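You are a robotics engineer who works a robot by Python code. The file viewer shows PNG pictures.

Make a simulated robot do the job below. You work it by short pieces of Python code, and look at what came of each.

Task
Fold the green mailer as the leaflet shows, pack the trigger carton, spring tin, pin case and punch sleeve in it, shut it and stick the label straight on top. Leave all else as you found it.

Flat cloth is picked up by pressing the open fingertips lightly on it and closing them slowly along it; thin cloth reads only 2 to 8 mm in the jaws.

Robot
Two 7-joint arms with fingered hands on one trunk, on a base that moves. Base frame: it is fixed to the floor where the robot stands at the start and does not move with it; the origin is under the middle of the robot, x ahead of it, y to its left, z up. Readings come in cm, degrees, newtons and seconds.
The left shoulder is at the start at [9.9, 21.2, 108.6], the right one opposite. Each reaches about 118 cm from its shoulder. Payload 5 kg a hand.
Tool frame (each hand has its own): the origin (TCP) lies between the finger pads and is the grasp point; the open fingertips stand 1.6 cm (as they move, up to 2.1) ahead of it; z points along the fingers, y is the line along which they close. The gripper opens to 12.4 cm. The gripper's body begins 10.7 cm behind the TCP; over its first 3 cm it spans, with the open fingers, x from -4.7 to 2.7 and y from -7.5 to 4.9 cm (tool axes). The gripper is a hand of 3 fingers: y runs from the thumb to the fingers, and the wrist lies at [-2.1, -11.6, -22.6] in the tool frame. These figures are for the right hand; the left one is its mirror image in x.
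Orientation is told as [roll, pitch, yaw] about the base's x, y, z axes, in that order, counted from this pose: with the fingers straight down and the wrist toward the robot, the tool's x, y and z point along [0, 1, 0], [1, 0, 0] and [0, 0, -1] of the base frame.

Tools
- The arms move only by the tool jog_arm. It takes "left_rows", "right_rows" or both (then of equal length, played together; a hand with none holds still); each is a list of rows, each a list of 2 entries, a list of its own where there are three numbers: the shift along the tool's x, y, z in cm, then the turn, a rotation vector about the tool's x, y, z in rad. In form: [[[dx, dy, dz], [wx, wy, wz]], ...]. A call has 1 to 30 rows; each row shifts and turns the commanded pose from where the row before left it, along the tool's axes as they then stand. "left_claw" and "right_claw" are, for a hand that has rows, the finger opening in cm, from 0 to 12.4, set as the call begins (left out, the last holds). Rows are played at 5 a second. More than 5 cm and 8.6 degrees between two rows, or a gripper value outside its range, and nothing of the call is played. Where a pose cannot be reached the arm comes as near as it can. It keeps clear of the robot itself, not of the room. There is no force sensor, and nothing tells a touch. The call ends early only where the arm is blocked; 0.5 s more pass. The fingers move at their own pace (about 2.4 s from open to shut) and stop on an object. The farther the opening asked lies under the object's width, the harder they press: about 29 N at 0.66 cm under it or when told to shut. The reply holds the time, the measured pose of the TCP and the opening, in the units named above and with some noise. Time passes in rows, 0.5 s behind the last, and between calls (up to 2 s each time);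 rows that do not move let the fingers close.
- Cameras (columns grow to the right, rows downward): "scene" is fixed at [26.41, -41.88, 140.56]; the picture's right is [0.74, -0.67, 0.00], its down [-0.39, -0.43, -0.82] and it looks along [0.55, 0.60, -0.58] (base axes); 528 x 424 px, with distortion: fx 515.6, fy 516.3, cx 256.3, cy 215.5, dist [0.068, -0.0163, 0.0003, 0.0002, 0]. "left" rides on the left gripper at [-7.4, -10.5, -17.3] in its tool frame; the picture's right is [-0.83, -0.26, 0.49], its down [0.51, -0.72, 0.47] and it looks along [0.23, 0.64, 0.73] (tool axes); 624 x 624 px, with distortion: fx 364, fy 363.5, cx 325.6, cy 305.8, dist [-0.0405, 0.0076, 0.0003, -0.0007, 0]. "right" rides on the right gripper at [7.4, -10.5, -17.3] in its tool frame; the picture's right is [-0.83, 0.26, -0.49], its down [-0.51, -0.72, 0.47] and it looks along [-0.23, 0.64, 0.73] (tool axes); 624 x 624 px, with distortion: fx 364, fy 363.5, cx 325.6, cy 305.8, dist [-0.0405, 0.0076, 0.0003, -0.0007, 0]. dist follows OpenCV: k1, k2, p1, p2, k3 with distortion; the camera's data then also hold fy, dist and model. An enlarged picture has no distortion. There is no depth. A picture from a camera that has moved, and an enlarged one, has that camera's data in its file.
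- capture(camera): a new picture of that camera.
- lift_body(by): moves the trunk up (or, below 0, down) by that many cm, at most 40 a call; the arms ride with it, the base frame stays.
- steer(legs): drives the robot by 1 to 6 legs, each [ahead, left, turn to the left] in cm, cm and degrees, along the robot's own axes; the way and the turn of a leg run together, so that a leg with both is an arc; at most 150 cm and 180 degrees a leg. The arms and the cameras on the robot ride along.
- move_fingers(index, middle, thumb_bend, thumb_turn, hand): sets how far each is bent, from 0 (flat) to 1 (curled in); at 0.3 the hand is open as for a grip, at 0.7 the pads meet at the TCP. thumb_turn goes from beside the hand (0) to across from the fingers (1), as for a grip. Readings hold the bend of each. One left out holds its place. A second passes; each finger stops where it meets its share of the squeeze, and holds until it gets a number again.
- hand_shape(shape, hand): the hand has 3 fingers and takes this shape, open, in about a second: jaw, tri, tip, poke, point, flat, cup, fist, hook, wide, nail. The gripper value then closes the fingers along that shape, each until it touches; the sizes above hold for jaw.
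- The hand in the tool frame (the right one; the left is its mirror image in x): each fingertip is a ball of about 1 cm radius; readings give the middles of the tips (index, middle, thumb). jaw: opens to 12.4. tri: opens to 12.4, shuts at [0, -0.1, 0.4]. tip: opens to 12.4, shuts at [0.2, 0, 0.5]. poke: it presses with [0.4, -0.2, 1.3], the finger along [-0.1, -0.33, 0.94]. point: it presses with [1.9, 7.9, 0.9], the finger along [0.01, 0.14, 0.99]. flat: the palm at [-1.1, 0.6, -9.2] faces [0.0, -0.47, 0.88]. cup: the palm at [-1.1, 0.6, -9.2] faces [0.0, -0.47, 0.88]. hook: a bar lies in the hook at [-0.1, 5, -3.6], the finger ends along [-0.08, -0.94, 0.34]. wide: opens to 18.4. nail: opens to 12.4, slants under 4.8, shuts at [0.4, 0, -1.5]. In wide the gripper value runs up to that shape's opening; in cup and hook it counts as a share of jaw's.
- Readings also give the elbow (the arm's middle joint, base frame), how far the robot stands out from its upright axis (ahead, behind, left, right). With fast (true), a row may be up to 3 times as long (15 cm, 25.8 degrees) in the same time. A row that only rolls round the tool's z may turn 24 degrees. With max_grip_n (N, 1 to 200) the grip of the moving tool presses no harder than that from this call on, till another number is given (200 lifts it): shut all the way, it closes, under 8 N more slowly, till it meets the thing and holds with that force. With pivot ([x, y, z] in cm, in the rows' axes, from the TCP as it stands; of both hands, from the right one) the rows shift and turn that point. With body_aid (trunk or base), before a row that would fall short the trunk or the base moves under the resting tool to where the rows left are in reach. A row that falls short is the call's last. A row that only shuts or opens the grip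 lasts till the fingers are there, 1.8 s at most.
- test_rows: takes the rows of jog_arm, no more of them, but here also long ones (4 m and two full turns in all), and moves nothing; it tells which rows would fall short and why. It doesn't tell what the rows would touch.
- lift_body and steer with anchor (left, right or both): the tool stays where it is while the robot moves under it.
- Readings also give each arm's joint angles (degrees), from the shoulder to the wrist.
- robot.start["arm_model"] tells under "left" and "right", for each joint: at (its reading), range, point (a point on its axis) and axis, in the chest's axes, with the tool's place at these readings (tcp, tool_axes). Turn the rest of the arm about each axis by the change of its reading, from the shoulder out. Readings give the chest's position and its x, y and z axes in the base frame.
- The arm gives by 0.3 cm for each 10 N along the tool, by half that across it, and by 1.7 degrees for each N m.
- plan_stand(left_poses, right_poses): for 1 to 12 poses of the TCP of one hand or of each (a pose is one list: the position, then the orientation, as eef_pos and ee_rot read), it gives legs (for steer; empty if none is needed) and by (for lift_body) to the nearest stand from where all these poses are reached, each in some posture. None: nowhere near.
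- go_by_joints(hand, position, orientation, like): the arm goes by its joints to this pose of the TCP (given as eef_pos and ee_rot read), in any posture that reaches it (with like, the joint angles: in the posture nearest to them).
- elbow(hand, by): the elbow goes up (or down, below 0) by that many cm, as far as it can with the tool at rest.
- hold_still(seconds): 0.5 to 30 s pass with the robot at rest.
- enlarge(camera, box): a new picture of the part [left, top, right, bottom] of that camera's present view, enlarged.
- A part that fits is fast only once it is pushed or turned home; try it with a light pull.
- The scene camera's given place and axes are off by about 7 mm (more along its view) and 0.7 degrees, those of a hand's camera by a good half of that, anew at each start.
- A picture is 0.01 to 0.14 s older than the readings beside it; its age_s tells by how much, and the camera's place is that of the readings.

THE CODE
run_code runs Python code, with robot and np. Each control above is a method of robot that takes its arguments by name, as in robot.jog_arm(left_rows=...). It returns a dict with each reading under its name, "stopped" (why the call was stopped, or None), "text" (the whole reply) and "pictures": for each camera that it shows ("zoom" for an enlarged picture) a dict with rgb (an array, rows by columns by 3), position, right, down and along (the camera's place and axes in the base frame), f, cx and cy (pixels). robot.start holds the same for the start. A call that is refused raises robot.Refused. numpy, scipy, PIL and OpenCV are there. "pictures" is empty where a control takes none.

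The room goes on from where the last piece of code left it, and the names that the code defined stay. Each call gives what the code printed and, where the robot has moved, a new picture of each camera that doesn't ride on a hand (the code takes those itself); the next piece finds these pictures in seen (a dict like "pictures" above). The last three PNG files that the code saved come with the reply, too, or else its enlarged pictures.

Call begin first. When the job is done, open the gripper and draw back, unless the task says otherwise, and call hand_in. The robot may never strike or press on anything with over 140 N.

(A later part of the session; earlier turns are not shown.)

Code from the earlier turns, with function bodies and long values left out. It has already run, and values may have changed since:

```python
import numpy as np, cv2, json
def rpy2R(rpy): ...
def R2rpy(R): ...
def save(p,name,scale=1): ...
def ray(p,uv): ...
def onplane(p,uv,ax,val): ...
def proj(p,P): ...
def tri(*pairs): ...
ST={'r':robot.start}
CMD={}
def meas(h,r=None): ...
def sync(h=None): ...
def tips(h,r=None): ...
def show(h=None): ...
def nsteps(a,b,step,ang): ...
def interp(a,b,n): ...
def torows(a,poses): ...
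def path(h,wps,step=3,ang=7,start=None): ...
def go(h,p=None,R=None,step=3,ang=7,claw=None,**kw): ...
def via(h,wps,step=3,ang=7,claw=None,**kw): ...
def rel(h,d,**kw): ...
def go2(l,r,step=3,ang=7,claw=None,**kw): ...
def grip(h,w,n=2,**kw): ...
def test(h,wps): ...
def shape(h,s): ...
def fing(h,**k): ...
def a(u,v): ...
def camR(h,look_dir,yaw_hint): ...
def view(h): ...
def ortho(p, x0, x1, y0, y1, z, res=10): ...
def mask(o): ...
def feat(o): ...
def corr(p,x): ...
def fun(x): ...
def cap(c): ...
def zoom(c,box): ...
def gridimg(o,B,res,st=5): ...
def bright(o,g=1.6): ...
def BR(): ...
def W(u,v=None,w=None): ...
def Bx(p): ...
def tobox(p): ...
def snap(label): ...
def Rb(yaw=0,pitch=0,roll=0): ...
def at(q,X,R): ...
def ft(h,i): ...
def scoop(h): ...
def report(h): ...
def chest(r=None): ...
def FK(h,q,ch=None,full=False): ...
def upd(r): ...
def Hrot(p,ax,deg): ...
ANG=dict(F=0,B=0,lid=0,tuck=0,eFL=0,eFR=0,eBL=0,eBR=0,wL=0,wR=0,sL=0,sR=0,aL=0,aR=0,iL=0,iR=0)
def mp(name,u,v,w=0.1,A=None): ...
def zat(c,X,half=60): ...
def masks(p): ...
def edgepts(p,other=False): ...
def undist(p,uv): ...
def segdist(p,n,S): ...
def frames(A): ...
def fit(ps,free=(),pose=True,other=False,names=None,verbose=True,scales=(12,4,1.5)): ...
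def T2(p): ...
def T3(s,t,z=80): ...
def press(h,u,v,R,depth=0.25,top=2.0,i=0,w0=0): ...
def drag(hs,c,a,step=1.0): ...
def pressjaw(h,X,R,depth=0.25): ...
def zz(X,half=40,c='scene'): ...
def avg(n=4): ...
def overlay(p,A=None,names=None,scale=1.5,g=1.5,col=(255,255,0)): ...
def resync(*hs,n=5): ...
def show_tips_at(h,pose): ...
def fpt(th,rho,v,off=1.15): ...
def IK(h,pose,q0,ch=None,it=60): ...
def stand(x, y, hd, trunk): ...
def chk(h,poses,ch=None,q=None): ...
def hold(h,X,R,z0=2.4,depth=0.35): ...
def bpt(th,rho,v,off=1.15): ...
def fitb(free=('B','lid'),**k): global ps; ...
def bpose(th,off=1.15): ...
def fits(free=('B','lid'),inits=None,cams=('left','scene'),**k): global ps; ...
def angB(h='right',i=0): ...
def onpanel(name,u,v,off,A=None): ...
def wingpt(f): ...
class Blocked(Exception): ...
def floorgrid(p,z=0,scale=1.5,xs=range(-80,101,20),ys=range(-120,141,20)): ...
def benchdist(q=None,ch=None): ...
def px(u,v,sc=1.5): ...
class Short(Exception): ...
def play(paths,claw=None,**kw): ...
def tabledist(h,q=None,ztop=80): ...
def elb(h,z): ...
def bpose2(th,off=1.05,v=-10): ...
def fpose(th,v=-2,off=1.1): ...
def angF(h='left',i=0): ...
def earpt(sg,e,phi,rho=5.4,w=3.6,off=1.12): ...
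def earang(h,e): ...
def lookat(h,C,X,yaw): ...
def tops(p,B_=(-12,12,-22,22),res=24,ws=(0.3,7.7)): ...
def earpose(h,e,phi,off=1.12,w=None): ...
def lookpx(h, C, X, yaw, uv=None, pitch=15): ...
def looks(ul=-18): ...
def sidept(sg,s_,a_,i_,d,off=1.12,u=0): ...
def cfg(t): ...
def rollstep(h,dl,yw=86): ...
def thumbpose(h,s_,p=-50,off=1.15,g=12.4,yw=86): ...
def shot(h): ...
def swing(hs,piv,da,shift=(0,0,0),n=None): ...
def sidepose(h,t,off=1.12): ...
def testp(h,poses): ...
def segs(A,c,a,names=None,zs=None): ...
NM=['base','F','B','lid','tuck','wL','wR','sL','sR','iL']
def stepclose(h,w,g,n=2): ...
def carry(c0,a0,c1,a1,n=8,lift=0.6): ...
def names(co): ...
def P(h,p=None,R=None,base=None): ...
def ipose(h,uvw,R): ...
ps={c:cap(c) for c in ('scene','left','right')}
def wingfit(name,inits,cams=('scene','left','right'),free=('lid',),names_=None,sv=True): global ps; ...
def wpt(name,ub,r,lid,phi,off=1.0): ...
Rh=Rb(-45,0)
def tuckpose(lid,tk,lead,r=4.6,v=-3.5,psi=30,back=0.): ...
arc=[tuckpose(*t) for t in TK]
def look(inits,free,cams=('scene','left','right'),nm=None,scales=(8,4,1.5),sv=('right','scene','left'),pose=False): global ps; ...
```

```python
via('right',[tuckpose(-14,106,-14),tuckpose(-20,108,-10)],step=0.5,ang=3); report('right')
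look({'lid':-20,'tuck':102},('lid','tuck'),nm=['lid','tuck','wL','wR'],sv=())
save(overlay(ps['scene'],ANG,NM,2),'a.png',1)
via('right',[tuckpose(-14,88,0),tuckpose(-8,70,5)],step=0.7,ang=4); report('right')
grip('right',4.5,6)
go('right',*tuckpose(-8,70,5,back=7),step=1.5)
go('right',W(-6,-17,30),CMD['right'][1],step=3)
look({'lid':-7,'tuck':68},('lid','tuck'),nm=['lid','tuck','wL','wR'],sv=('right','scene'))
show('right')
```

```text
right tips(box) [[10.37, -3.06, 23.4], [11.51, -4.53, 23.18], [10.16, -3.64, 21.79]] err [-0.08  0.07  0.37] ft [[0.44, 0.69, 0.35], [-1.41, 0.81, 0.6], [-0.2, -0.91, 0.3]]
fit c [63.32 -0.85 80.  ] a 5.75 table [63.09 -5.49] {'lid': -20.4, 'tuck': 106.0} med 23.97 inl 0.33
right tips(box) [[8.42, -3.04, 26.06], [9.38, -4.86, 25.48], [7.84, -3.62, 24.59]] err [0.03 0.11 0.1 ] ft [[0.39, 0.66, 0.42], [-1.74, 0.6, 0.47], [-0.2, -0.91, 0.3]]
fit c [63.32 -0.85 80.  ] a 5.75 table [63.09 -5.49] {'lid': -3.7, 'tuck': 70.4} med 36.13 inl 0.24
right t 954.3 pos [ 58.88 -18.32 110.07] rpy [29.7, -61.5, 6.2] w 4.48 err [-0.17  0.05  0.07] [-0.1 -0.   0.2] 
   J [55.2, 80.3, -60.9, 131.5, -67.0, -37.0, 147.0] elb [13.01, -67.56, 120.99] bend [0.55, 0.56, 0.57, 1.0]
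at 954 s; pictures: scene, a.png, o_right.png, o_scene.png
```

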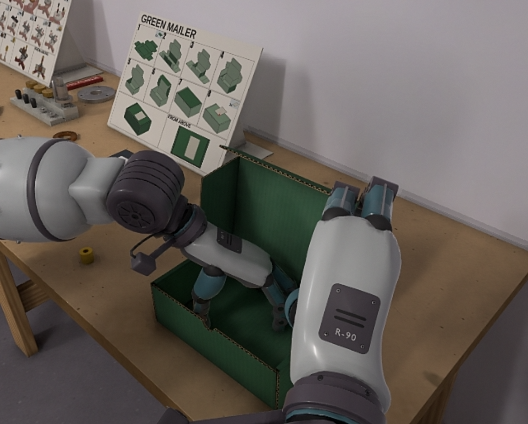

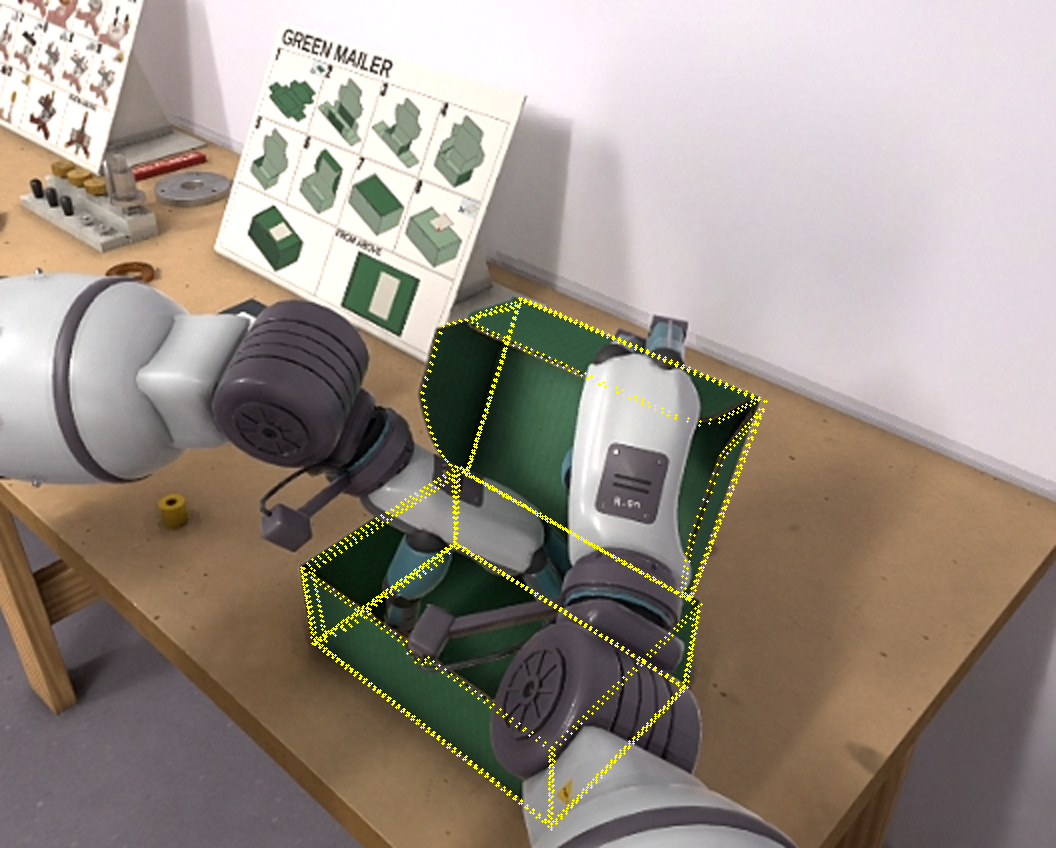

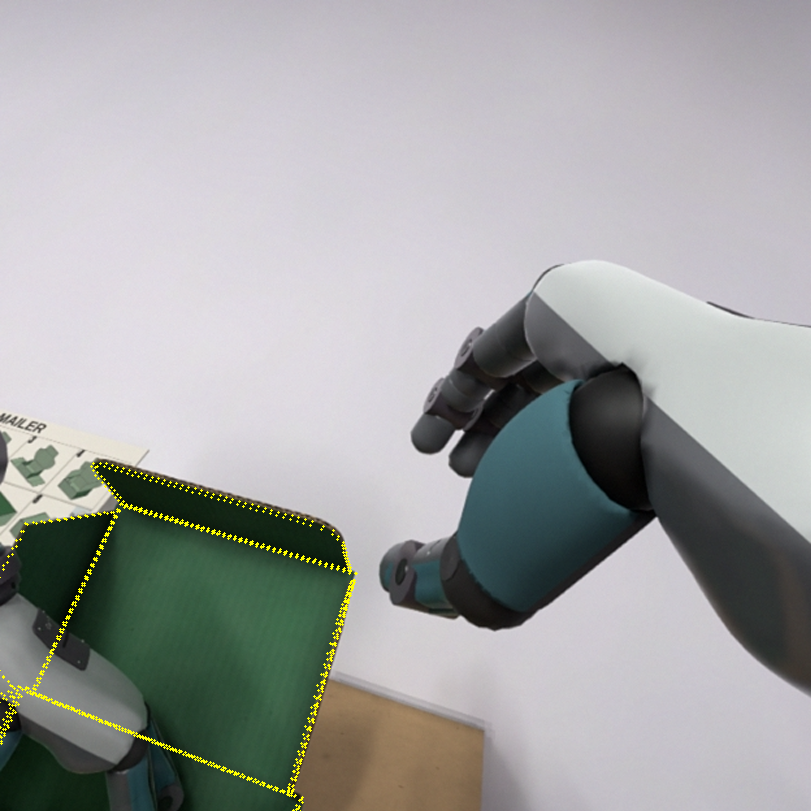

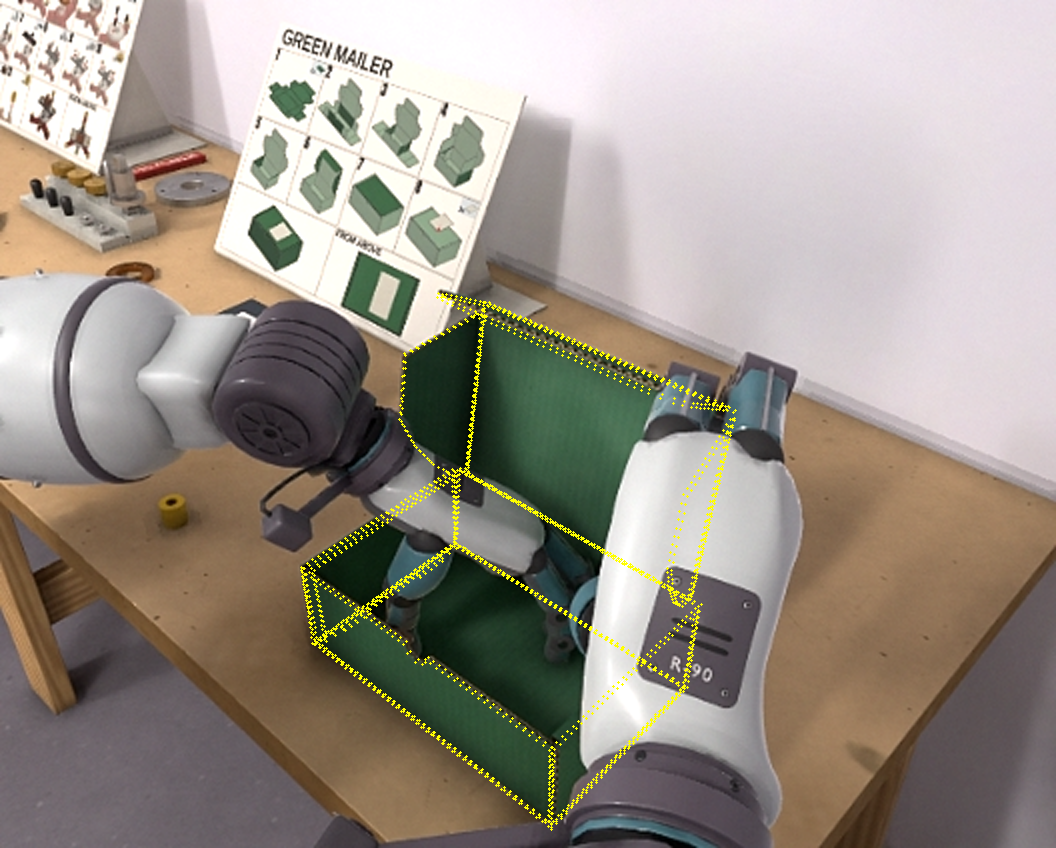

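```python
go('left',W(-0.6,1.0,3),Rh,step=1)
via('left',[(W(-1.5,1.0,11),Rh),(W(-7,10,19),Rb(-35,-5))],step=3)
go('right',W(-6,-22,24),Rb(35,-20),step=3)
show('left');show('right')
print(ST['r'].keys()); print({k:v for k,v in ST['r'].items() if k not in('left','right','pictures','text')})
print(ST['r']['text'][:1500])
look({},('lid','tuck','wL','wR'),pose=True)
```

```text
left t 959.4 pos [55.14  8.47 98.81] rpy [0.2, -5.1, -29.2] w 9.49 err [-0.21  0.07 -0.19] [ 0.1 -0.2  0.1] 
   J [70.4, 43.6, -54.5, 126.6, 44.3, -74.8, 34.6] elb [23.59, 53.69, 106.94] bend [0.4, 0.4, 0.4, 0.99]
right t 959.4 pos [ 59.61 -23.6  103.97] rpy [0.3, -19.7, 40.6] w 4.48 err [ 0.06 -0.26 -0.03] [ 0.   0.4 -0. ] 
   J [106.2, 81.8, -95.2, 124.8, 68.1, -25.9, 18.0] elb [16.01, -67.57, 128.11] bend [0.55, 0.56, 0.57, 1.0]
dict_keys(['stopped', 'text', 'time_s', 'left_eef_pos', 'left_ee_rot', 'left_gripper_width', 'left_shape', 'left_bend', 'left_fingertips', 'left_joint angles', 'left_elbow', 'right_eef_pos', 'right_ee_rot', 'right_gripper_width', 'right_shape', 'right_bend', 'right_fingertips', 'right_joint angles', 'right_elbow', "right joints allow a turn about the tool's z of", 'trunk travel left (down, up)', 'robot x, y, heading', 'stands out', 'chest position', 'chest axes', 'pictures'])
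{'stopped': None, 'time_s': 959.4, 'left_eef_pos': [55.14, 8.47, 98.81], 'left_ee_rot': [0.2, -5.1, -29.2], 'left_gripper_width': 9.49, 'left_shape': 'jaw', 'left_bend': [0.4, 0.4, 0.4, 0.99], 'left_fingertips': [[-0.72, 5.62, 0.5], [1.59, 5.7, 0.47], [-0.02, -5.74, 0.28]], 'left_joint angles': [70.4, 43.6, -54.5, 126.6, 44.3, -74.8, 34.6], 'left_elbow': [23.59, 53.69, 106.94], 'right_eef_pos': [59.61, -23.6, 103.97], 'right_ee_rot': [0.3, -19.7, 40.6], 'right_gripper_width': 4.48, 'right_shape': 'jaw', 'right_bend': [0.55, 0.56, 0.57, 1.0], 'right_fingertips': [[0.84, 3.25, 0.53], [-1.57, 3.2, 0.53], [0.0, -3.41, 0.43]], 'right_joint angles': [106.2, 81.8, -95.2, 124.8, 68.1, -25.9, 18.0], 'right_elbow': [16.01, -67.57, 128.11], "right joints allow a turn about the tool's z of": [140.0, 0.0], 'trunk travel left (down, up)': [-48.4, 8.0], 'robot x, y, heading': [-6.12, -1.63, 5.0], 'stands out': [70.7, 26.0, 61.2, 76.2], 'chest position': [-2.58, -0.91, 130.09], 'chest axes': [[0.9246, 0.0824, -0.372], [-0.0888, 0.9961, -0.0001], [0.3705, 0.0331, 0.9282]]}
time_s: 959.4
left_eef_pos: [55.14, 8.47, 98.81]
left_ee_rot: [0.2, -5.1, -29.2]
left_gripper_width: 9.49
left_shape: jaw
left_bend: [0.4, 0.4, 0.4, 0.99]
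left_fingertips: [[-0.72, 5.62, 0.5], [1.59, 5.7, 0.47], [-0.02, -5.74, 0.28]]
left_joint angles: [70.4, 43.6, -54.5, 126.6, 44.3, -74.8, 34.6]
left_elbow: [23.59, 53.69, 106.94]
right_eef_pos: [59.61, -23.6, 103.97]
right_ee_rot: [0.3, -19.7, 40.6]
right_gripper_width: 4.48
right_shape: jaw
right_bend: [0.55, 0.56, 0.57, 1.0]
right_fingertips: [[0.84, 3.25, 0.53], [-1.57, 3.2, 0.53], [0.0, -3.41, 0.43]]
right_joint angles: [106.2, 81.8, -95.2, 124.8, 68.1, -25.9, 18.0]
right_elbow: [16.01, -67.57, 128.11]
right joints allow a turn about the tool's z of: [140.0, 0.0]
trunk travel left (down, up): [-48.4, 8.0]
robot x, y, heading: [-6.12, -1.63, 5.0]
stands out: [70.7, 26.0, 61.2, 76.2]
chest position: [-2.58, -0.91, 130.09]
chest axes: [[0.9246, 0.0824, -0.372], [-0.0888, 0.9961, -0.0001], [0.3705, 0.0331, 0.9282]]
fit c [63.47 -0.61 80.  ] a 6.37 table [63.26 -5.25] {'lid': -2.6, 'tuck': 69.2, 'wL': 40.8, 'wR': 76.4} med 0.71 inl 0.79
at 959 s; pictures: scene, o_right.png, o_scene.png, o_left.png
```

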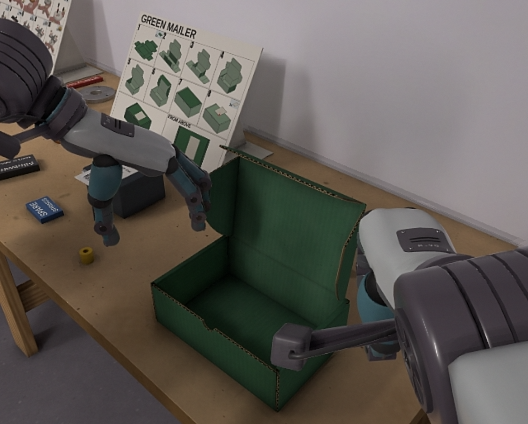

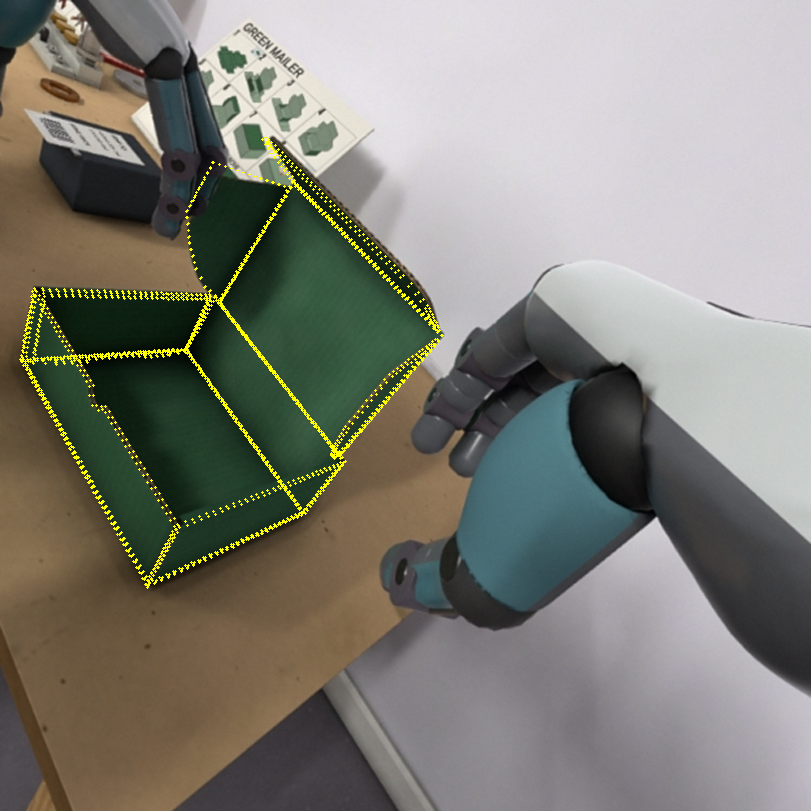

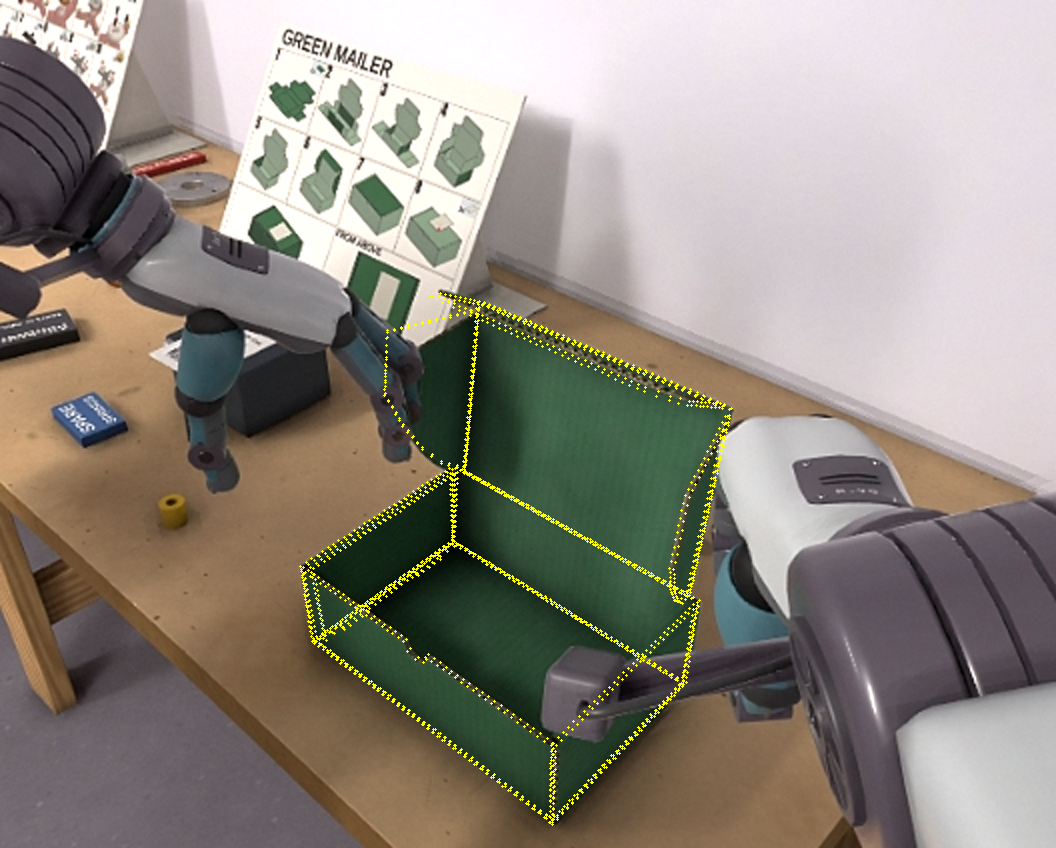

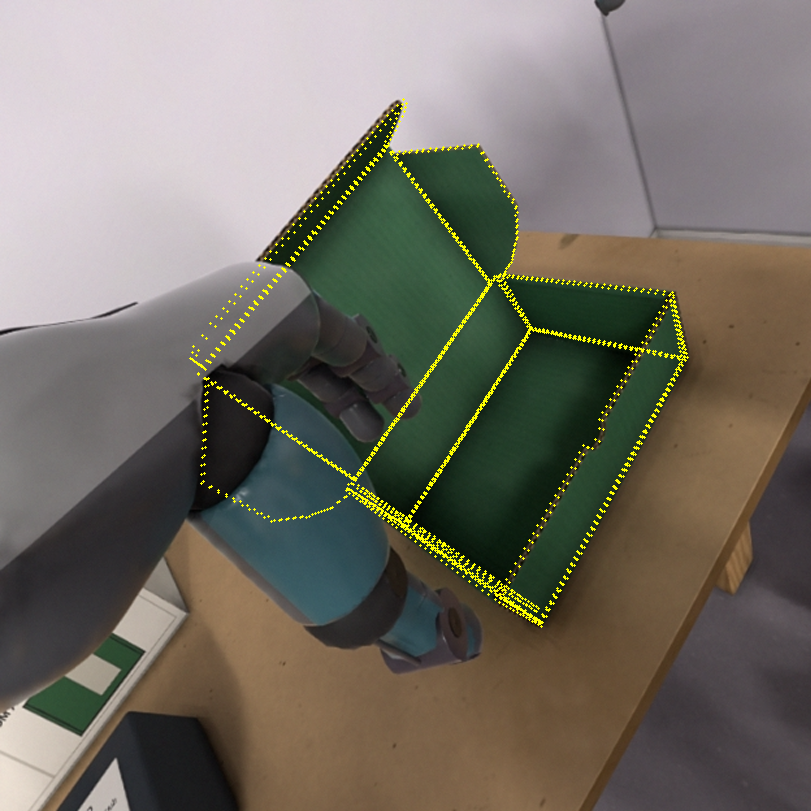

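```python
ANG['wL']=78
rel('left',[-4,6,8])
for C,X,yaw in (((36,50,122),(60,62,80),0),((36,50,122),(60,62,80),40),((42,72,122),(75,85,80),30)):
    ps_=lookpx('left',np.array(C,float),np.array(X,float),yaw,(430,400))
    print(ps_[0].round(1),np.round(R2rpy(ps_[1]),0)); chk('left',[ps_])
```

```text
[ 48.3  60.  107.4] [ 5. -9.  4.]
   left [ 54. 103. -42. 120.  63. -37.  38.] e 0.0 elb [ -9.  67. 138.] wrist [ 33.  59. 128.]
[ 44.7  61.  105.6] [-15. -11.  41.]
   left [ 53. 110. -51. 127.  38. -39.  99.] e 0.0 elb [-12.  66. 142.] wrist [ 28.  57. 124.]
[ 54.1  82.9 107.8] [-14. -19.  31.]
   left [ 47.  99. -40.  89.  81. -19.  35.] e 0.0 elb [ -6.  68. 135.] wrist [ 35.  80. 124.]
at 961 s; pictures: scene
```

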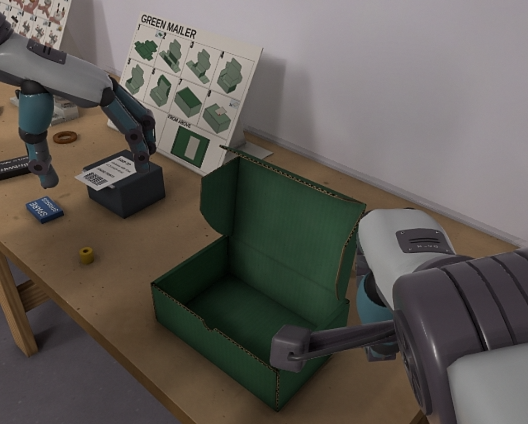

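```python
v1=lookpx('left',np.array((38,50,120.)),np.array((60,58,80.)),0,(450,440))
go('left',*v1,step=4); A1=cap('left'); save(A1['rgb'],'a1.png',1.5)
v2=lookpx('left',np.array((44,76,122.)),np.array((72,88,80.)),20,(450,420))
go('left',*v2,step=4); A2=cap('left'); save(A2['rgb'],'a2.png',1.5)
show('left')
```

```text
left t 966.8 pos [ 56.14  87.45 108.51] rpy [-5.5, -18.8, 22.6] w 9.49 err [-0.12  0.12  0.13] [ 0.1  0.  -0.3] 
   J [53.7, 90.7, -36.1, 78.7, 90.8, -29.4, 7.3] elb [-3.36, 68.07, 129.44] bend [0.4, 0.4, 0.4, 0.99]
at 967 s; pictures: scene, a1.png, a2.png
```

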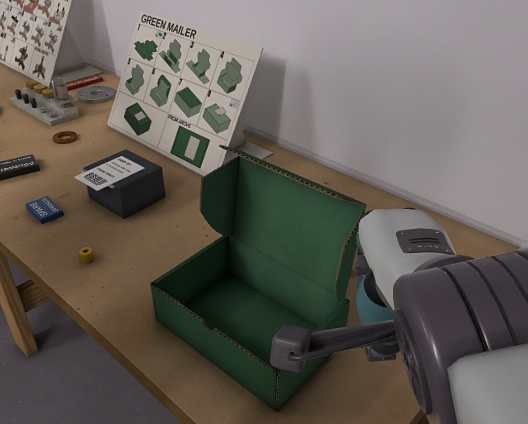

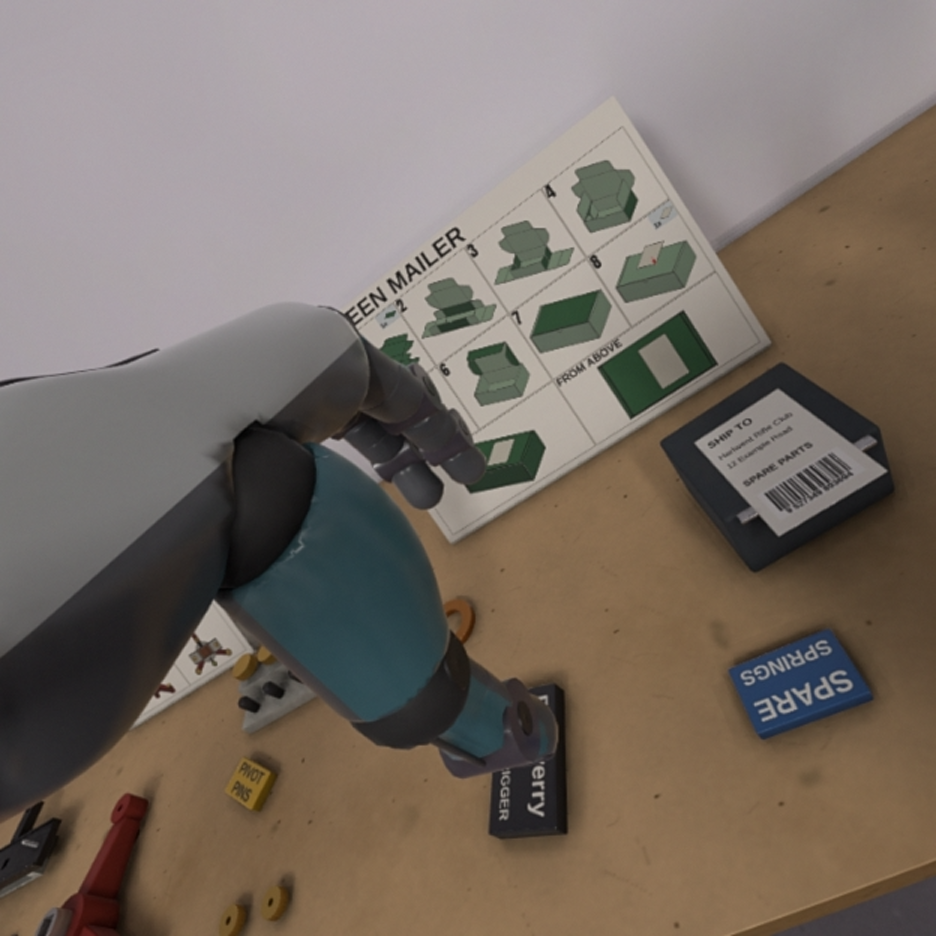

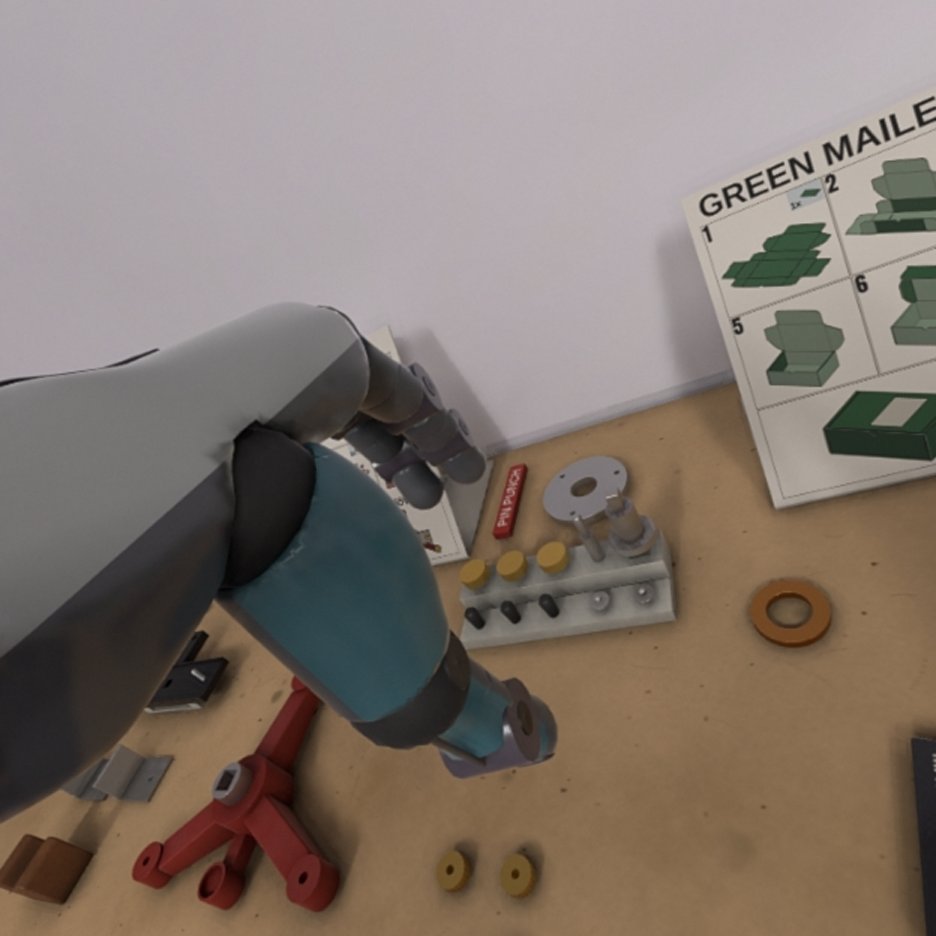

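```python
v3=lookpx('left',np.array((52,90,120.)),np.array((76,97,80.)),35,(470,380))
print(v3[0],R2rpy(v3[1]))
go('left',*v3,step=4); A3=cap('left'); save(A3['rgb'],'a3.png',1.5)
v4=lookpx('left',np.array((40,68,116.)),np.array((56,66,80.)),0,(480,380))
go('left',*v4,step=4); A4=cap('left'); save(A4['rgb'],'a4.png',1.5)
show('left')
```

```text
[ 60.1  100.86 103.24] [-12.98  -8.54  39.08]
left t 971.3 pos [50.72 75.12 98.99] rpy [-4.5, -3.3, 5.7] w 9.49 err [-0.09  0.    0.22] [ 0.1 -0.1 -0. ] 
   J [43.2, 93.5, -35.6, 89.2, 102.3, -36.0, -6.2] elb [-4.54, 68.14, 131.39] bend [0.39, 0.4, 0.4, 0.99]
at 971 s; pictures: scene, a3.png, a4.png
```

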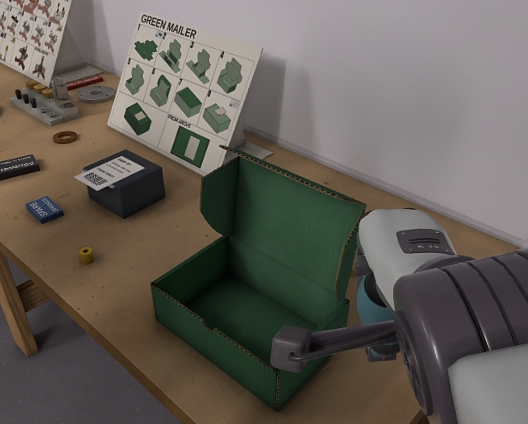

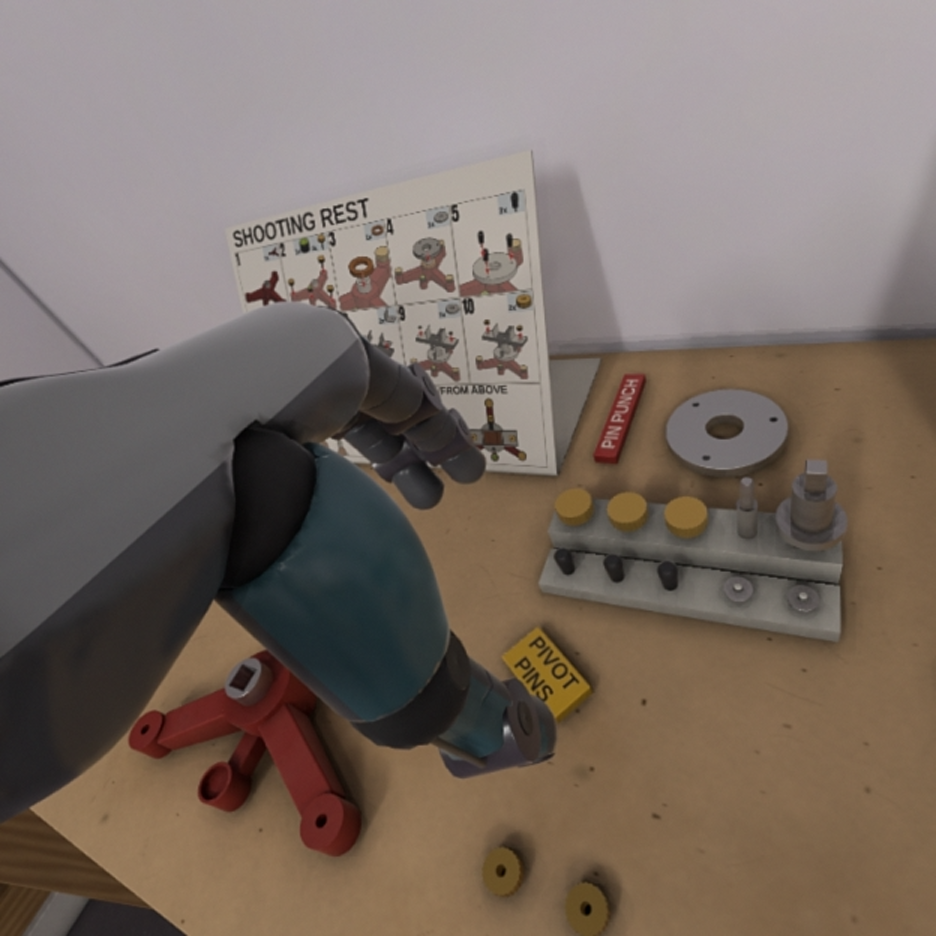

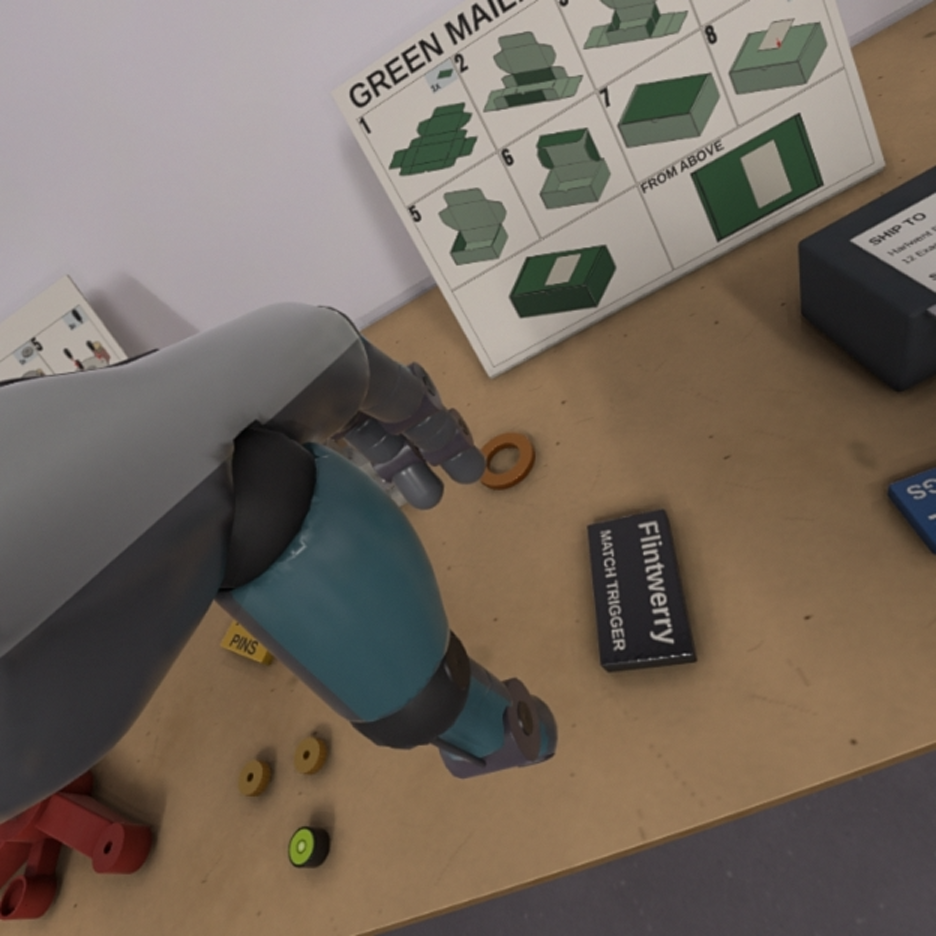

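```python
import cv2
SC=cap('scene')
def crop(p,c,half=45,sc=5):
    u,v=int(round(c[0])),int(round(c[1])); im=np.pad(p['rgb'],((half,half),(half,half),(0,0)))[v:v+2*half,u:u+2*half]
    im=np.clip(255*(im/255.)**0.7,0,255).astype(np.uint8)
    im=cv2.resize(im,None,fx=sc,fy=sc,interpolation=cv2.INTER_CUBIC).copy()
    for k in range(0,2*half):
        if (u-half+k)%10==0:
            x=int((k+0.5)*sc); cv2.line(im,(x,0),(x,6),(255,255,0),1); 
            if (u-half+k)%20==0: cv2.putText(im,str(u-half+k),(x-12,18),0,0.4,(255,255,0),1)
        if (v-half+k)%10==0:
            y=int((k+0.5)*sc); cv2.line(im,(0,y),(6,y),(255,255,0),1)
            if (v-half+k)%20==0: cv2.putText(im,str(v-half+k),(8,y+4),0,0.4,(255,255,0),1)
    return im
def t2(*a):
    r=tri(*[(p,(uv[0]/1.5-0.17,uv[1]/1.5-0.17)) for p,uv in a]); return r
print('carton',t2((A4,(665,510)),(A1,(558,685))), t2((A4,(696,657)),(A1,(566,832))), t2((A4,(601,665)),(A1,(489,835))))
print('tin',t2((A1,(729,668)),(A4,(890,483))))
print('case',t2((A1,(245,757)),(A3,(541,627))))
print('sleeve',t2((A2,(510,465)),(A3,(625,375))),t2((A2,(526,464)),(A3,(645,374))),t2((A2,(509,534)),(A3,(616,458))),t2((A2,(494,535)),(A3,(595,457))))
```

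```text
carton (array([60.91, 67.33, 81.08]), [0.07, 0.07]) (array([50.79, 69.23, 80.26]), [0.08, 0.08]) (array([51.74, 74.91, 81.47]), [0.07, 0.07])
tin (array([56.82, 54.14, 81.21]), [0.02, 0.02])
case (array([ 67.56, 107.8 ,  81.19]), [0.11, 0.11])
sleeve (array([ 98.56, 109.6 ,  81.73]), [0.11, 0.11]) (array([100.06, 108.01,  80.39]), [0.12, 0.12]) (array([ 86.64, 107.44,  80.67]), [0.2, 0.2]) (array([ 86.48, 109.47,  80.91]), [0.04, 0.04])
at 971 s; pictures: none, as the robot has not moved
```

```python
def omap(p,x0,x1,y0,y1,z,res=20,st=5):
    o=ortho(p,x0,x1,y0,y1,z,res)
    o=np.clip(255*(o/255.)**0.75,0,255).astype(np.uint8)
    return gridimg(o,(x0,x1,y0,y1),res,st)
save(omap(A3,50,108,85,125,81.1,18),'m3.png',1)
save(omap(A4,42,80,50,90,81.3,22),'m4.png',1)
save(omap(A1,42,85,30,70,81.3,22),'m1.png',1)
```

```text
at 971 s; pictures: m3.png, m4.png, m1.png
```

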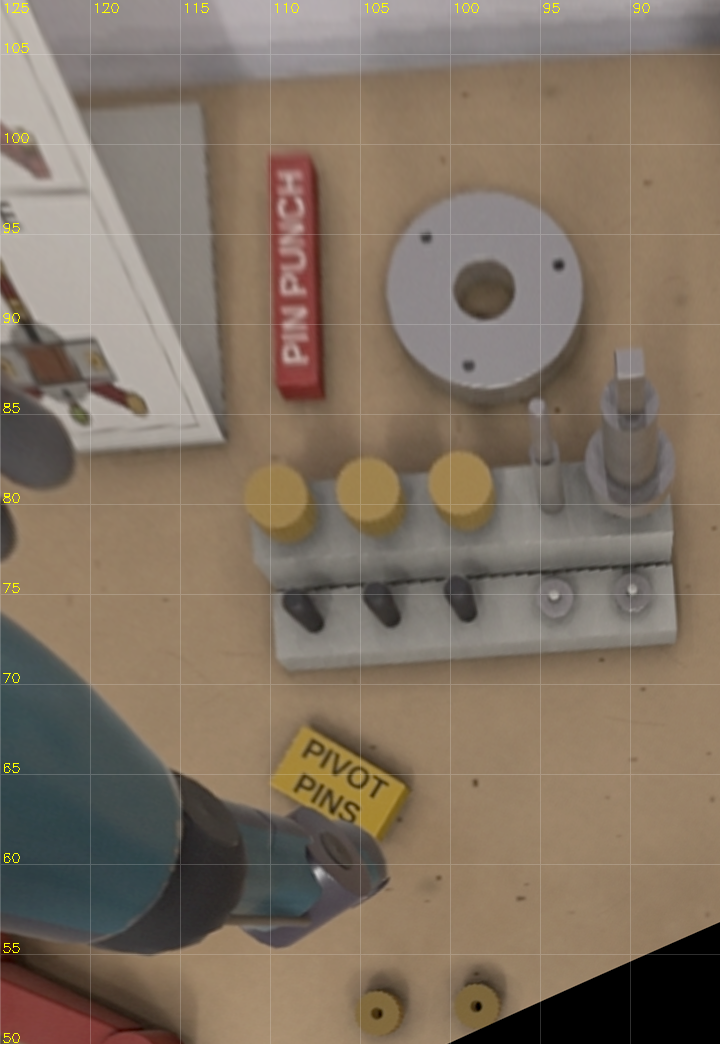

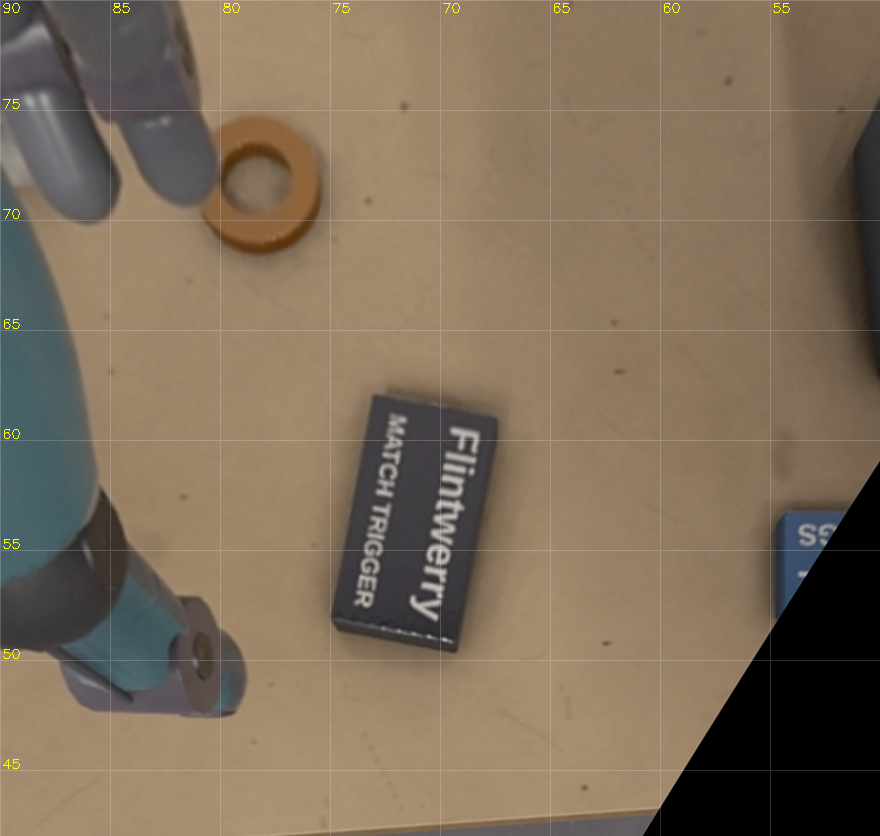

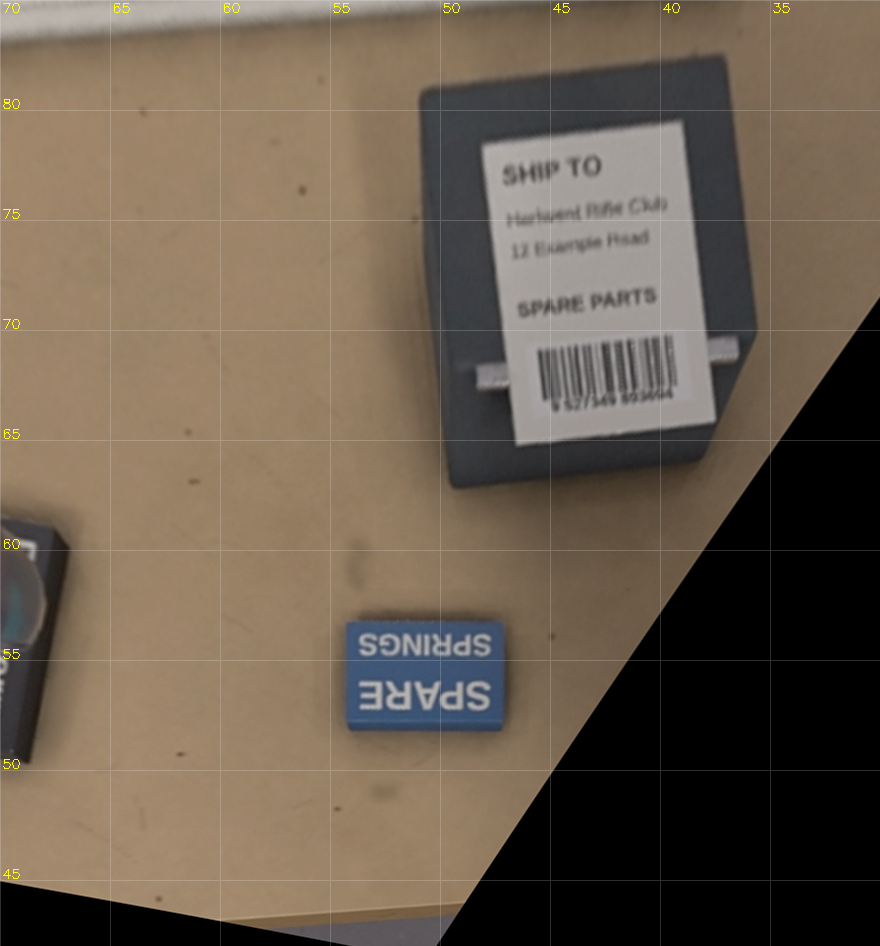

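```python
IT={'carton':dict(c=np.array([56.45,71.1]),yaw=79.6,w=5.7,L=10.3,h=1.4),
    'tin':dict(c=np.array([54.5,50.7]),yaw=0.,w=4.4,L=7.0,h=1.25),
    'case':dict(c=np.array([64.5,106.2]),yaw=-32.,w=3.5,L=6.4,h=1.15),
    'sleeve':dict(c=np.array([93.0,108.75]),yaw=91.5,w=2.2,L=12.7,h=1.0)}
print([j['range'] for j in robot.start['arm_model']['left']['joints']] if 'joints' in robot.start['arm_model']['left'] else robot.start['arm_model']['left'].keys())
def gpose(n,dz,yaw=None,pitch=0):
    it=IT[n]; return (np.array([*it['c'],80+dz]),rpy2R([0,pitch,it['yaw'] if yaw is None else yaw]))
for yw in (79.6,-100.4):
    print(yw); test('left',[gpose('carton',14,yw/2),gpose('carton',12,yw),gpose('carton',1.6,yw)])
    chk('left',[gpose('carton',14,yw/2),gpose('carton',12,yw),gpose('carton',1.6,yw)])
print('leaflet2 corner',t2((A2,(388,328)),(A3,(533,151))), t2((A2,(466,558)),(A3,(556,473))))
```

```text
dict_keys(['at', 'range', 'point', 'axis', 'slides', 'tcp', 'tool_axes'])
79.6
every row is in reach
left fingertips at the last pose, as now bent (base frame): [[58.3, 76.7, 81.3], [55.9, 77.2, 81.3], [55.4, 65.6, 81.5]]
   left [ 47.  76. -29.  95.  48. -64.  54.] e 0.0 elb [  2.  67. 119.] wrist [ 46.  65. 117.]
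   left [ 54.  64. -30.  92.  31. -93.  86.] e 0.0 elb [  8.  64. 112.] wrist [ 52.  60. 115.]
   left [ 49.  60. -33.  86.  27. -85.  89.] e 0.0 elb [  8.  62. 108.] wrist [ 52.  60. 104.]
-100.4
every row is in reach
left fingertips at the last pose, as now bent (base frame): [[54.6, 65.8, 81.3], [57.0, 65.4, 81.3], [57.5, 77.0, 81.5]]
   left [ 63.  67. -32.  64. 104. -79. -71.] e 0.0 elb [ 10.  65. 116.] wrist [ 51.  81. 117.]
   left [  83.   52.  -44.   37.   92. -111. -122.] e 0.0 elb [ 23.  59. 117.] wrist [ 61.  82. 115.]
   left [  83.   45.  -47.   19.   88. -105. -135.] e 0.0 elb [ 27.  55. 115.] wrist [ 61.  82. 104.]
leaflet2 corner (array([ 97.18, 112.87, 106.86]), [0.17, 0.17]) (array([ 83.99, 113.07,  80.46]), [0.2, 0.2])
at 971 s; pictures: scene
```

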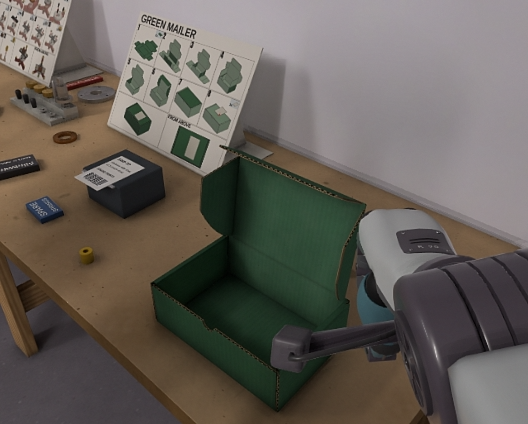

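```python
def item_outline(n,z=None):
    it=IT[n]; a_=np.radians(it['yaw']); e=np.array([np.cos(a_),np.sin(a_)]); f_=np.array([-e[1],e[0]])
    z=80+it['h'] if z is None else z
    return np.array([[*(it['c']+s*it['w']/2*e+t*it['L']/2*f_),z] for s,t in ((1,1),(1,-1),(-1,-1),(-1,1))])
def showitem(p,n,name,scale=1.5):
    im=cv2.resize(np.clip(255*(p['rgb']/255.)**0.75,0,255).astype(np.uint8),None,fx=scale,fy=scale,interpolation=cv2.INTER_CUBIC).copy()
    for z,col in ((None,(255,255,0)),(80.,(0,255,255))):
        q=(np.array(proj(p,item_outline(n,z)))[:,:2]+0.5)*scale-0.5
        for k in range(4): cv2.circle(im,tuple(int(round(x)) for x in q[k]),2,col,-1)
    save(im,name,1)
via('left',[gpose('carton',15,40),gpose('carton',9,79.6)],step=3,claw=8.2)
show('left')
B1=cap('left'); showitem(B1,'carton','b1.png')
z=zat('left',np.array([*IT['carton']['c'],81.]),100); showitem(z,'carton','b2.png')
```

```text
left t 974.6 pos [56.3  71.19 89.18] rpy [-0.2, -0.2, 79.6] w 8.12 err [-0.15  0.09  0.18] [ 0.2 -0.2 -0. ] 
   J [55.0, 65.5, -35.7, 90.5, 32.5, -89.4, 89.3] elb [7.91, 64.1, 112.8] bend [0.43, 0.44, 0.44, 0.99]
at 975 s; pictures: scene, b1.png, b2.png
```

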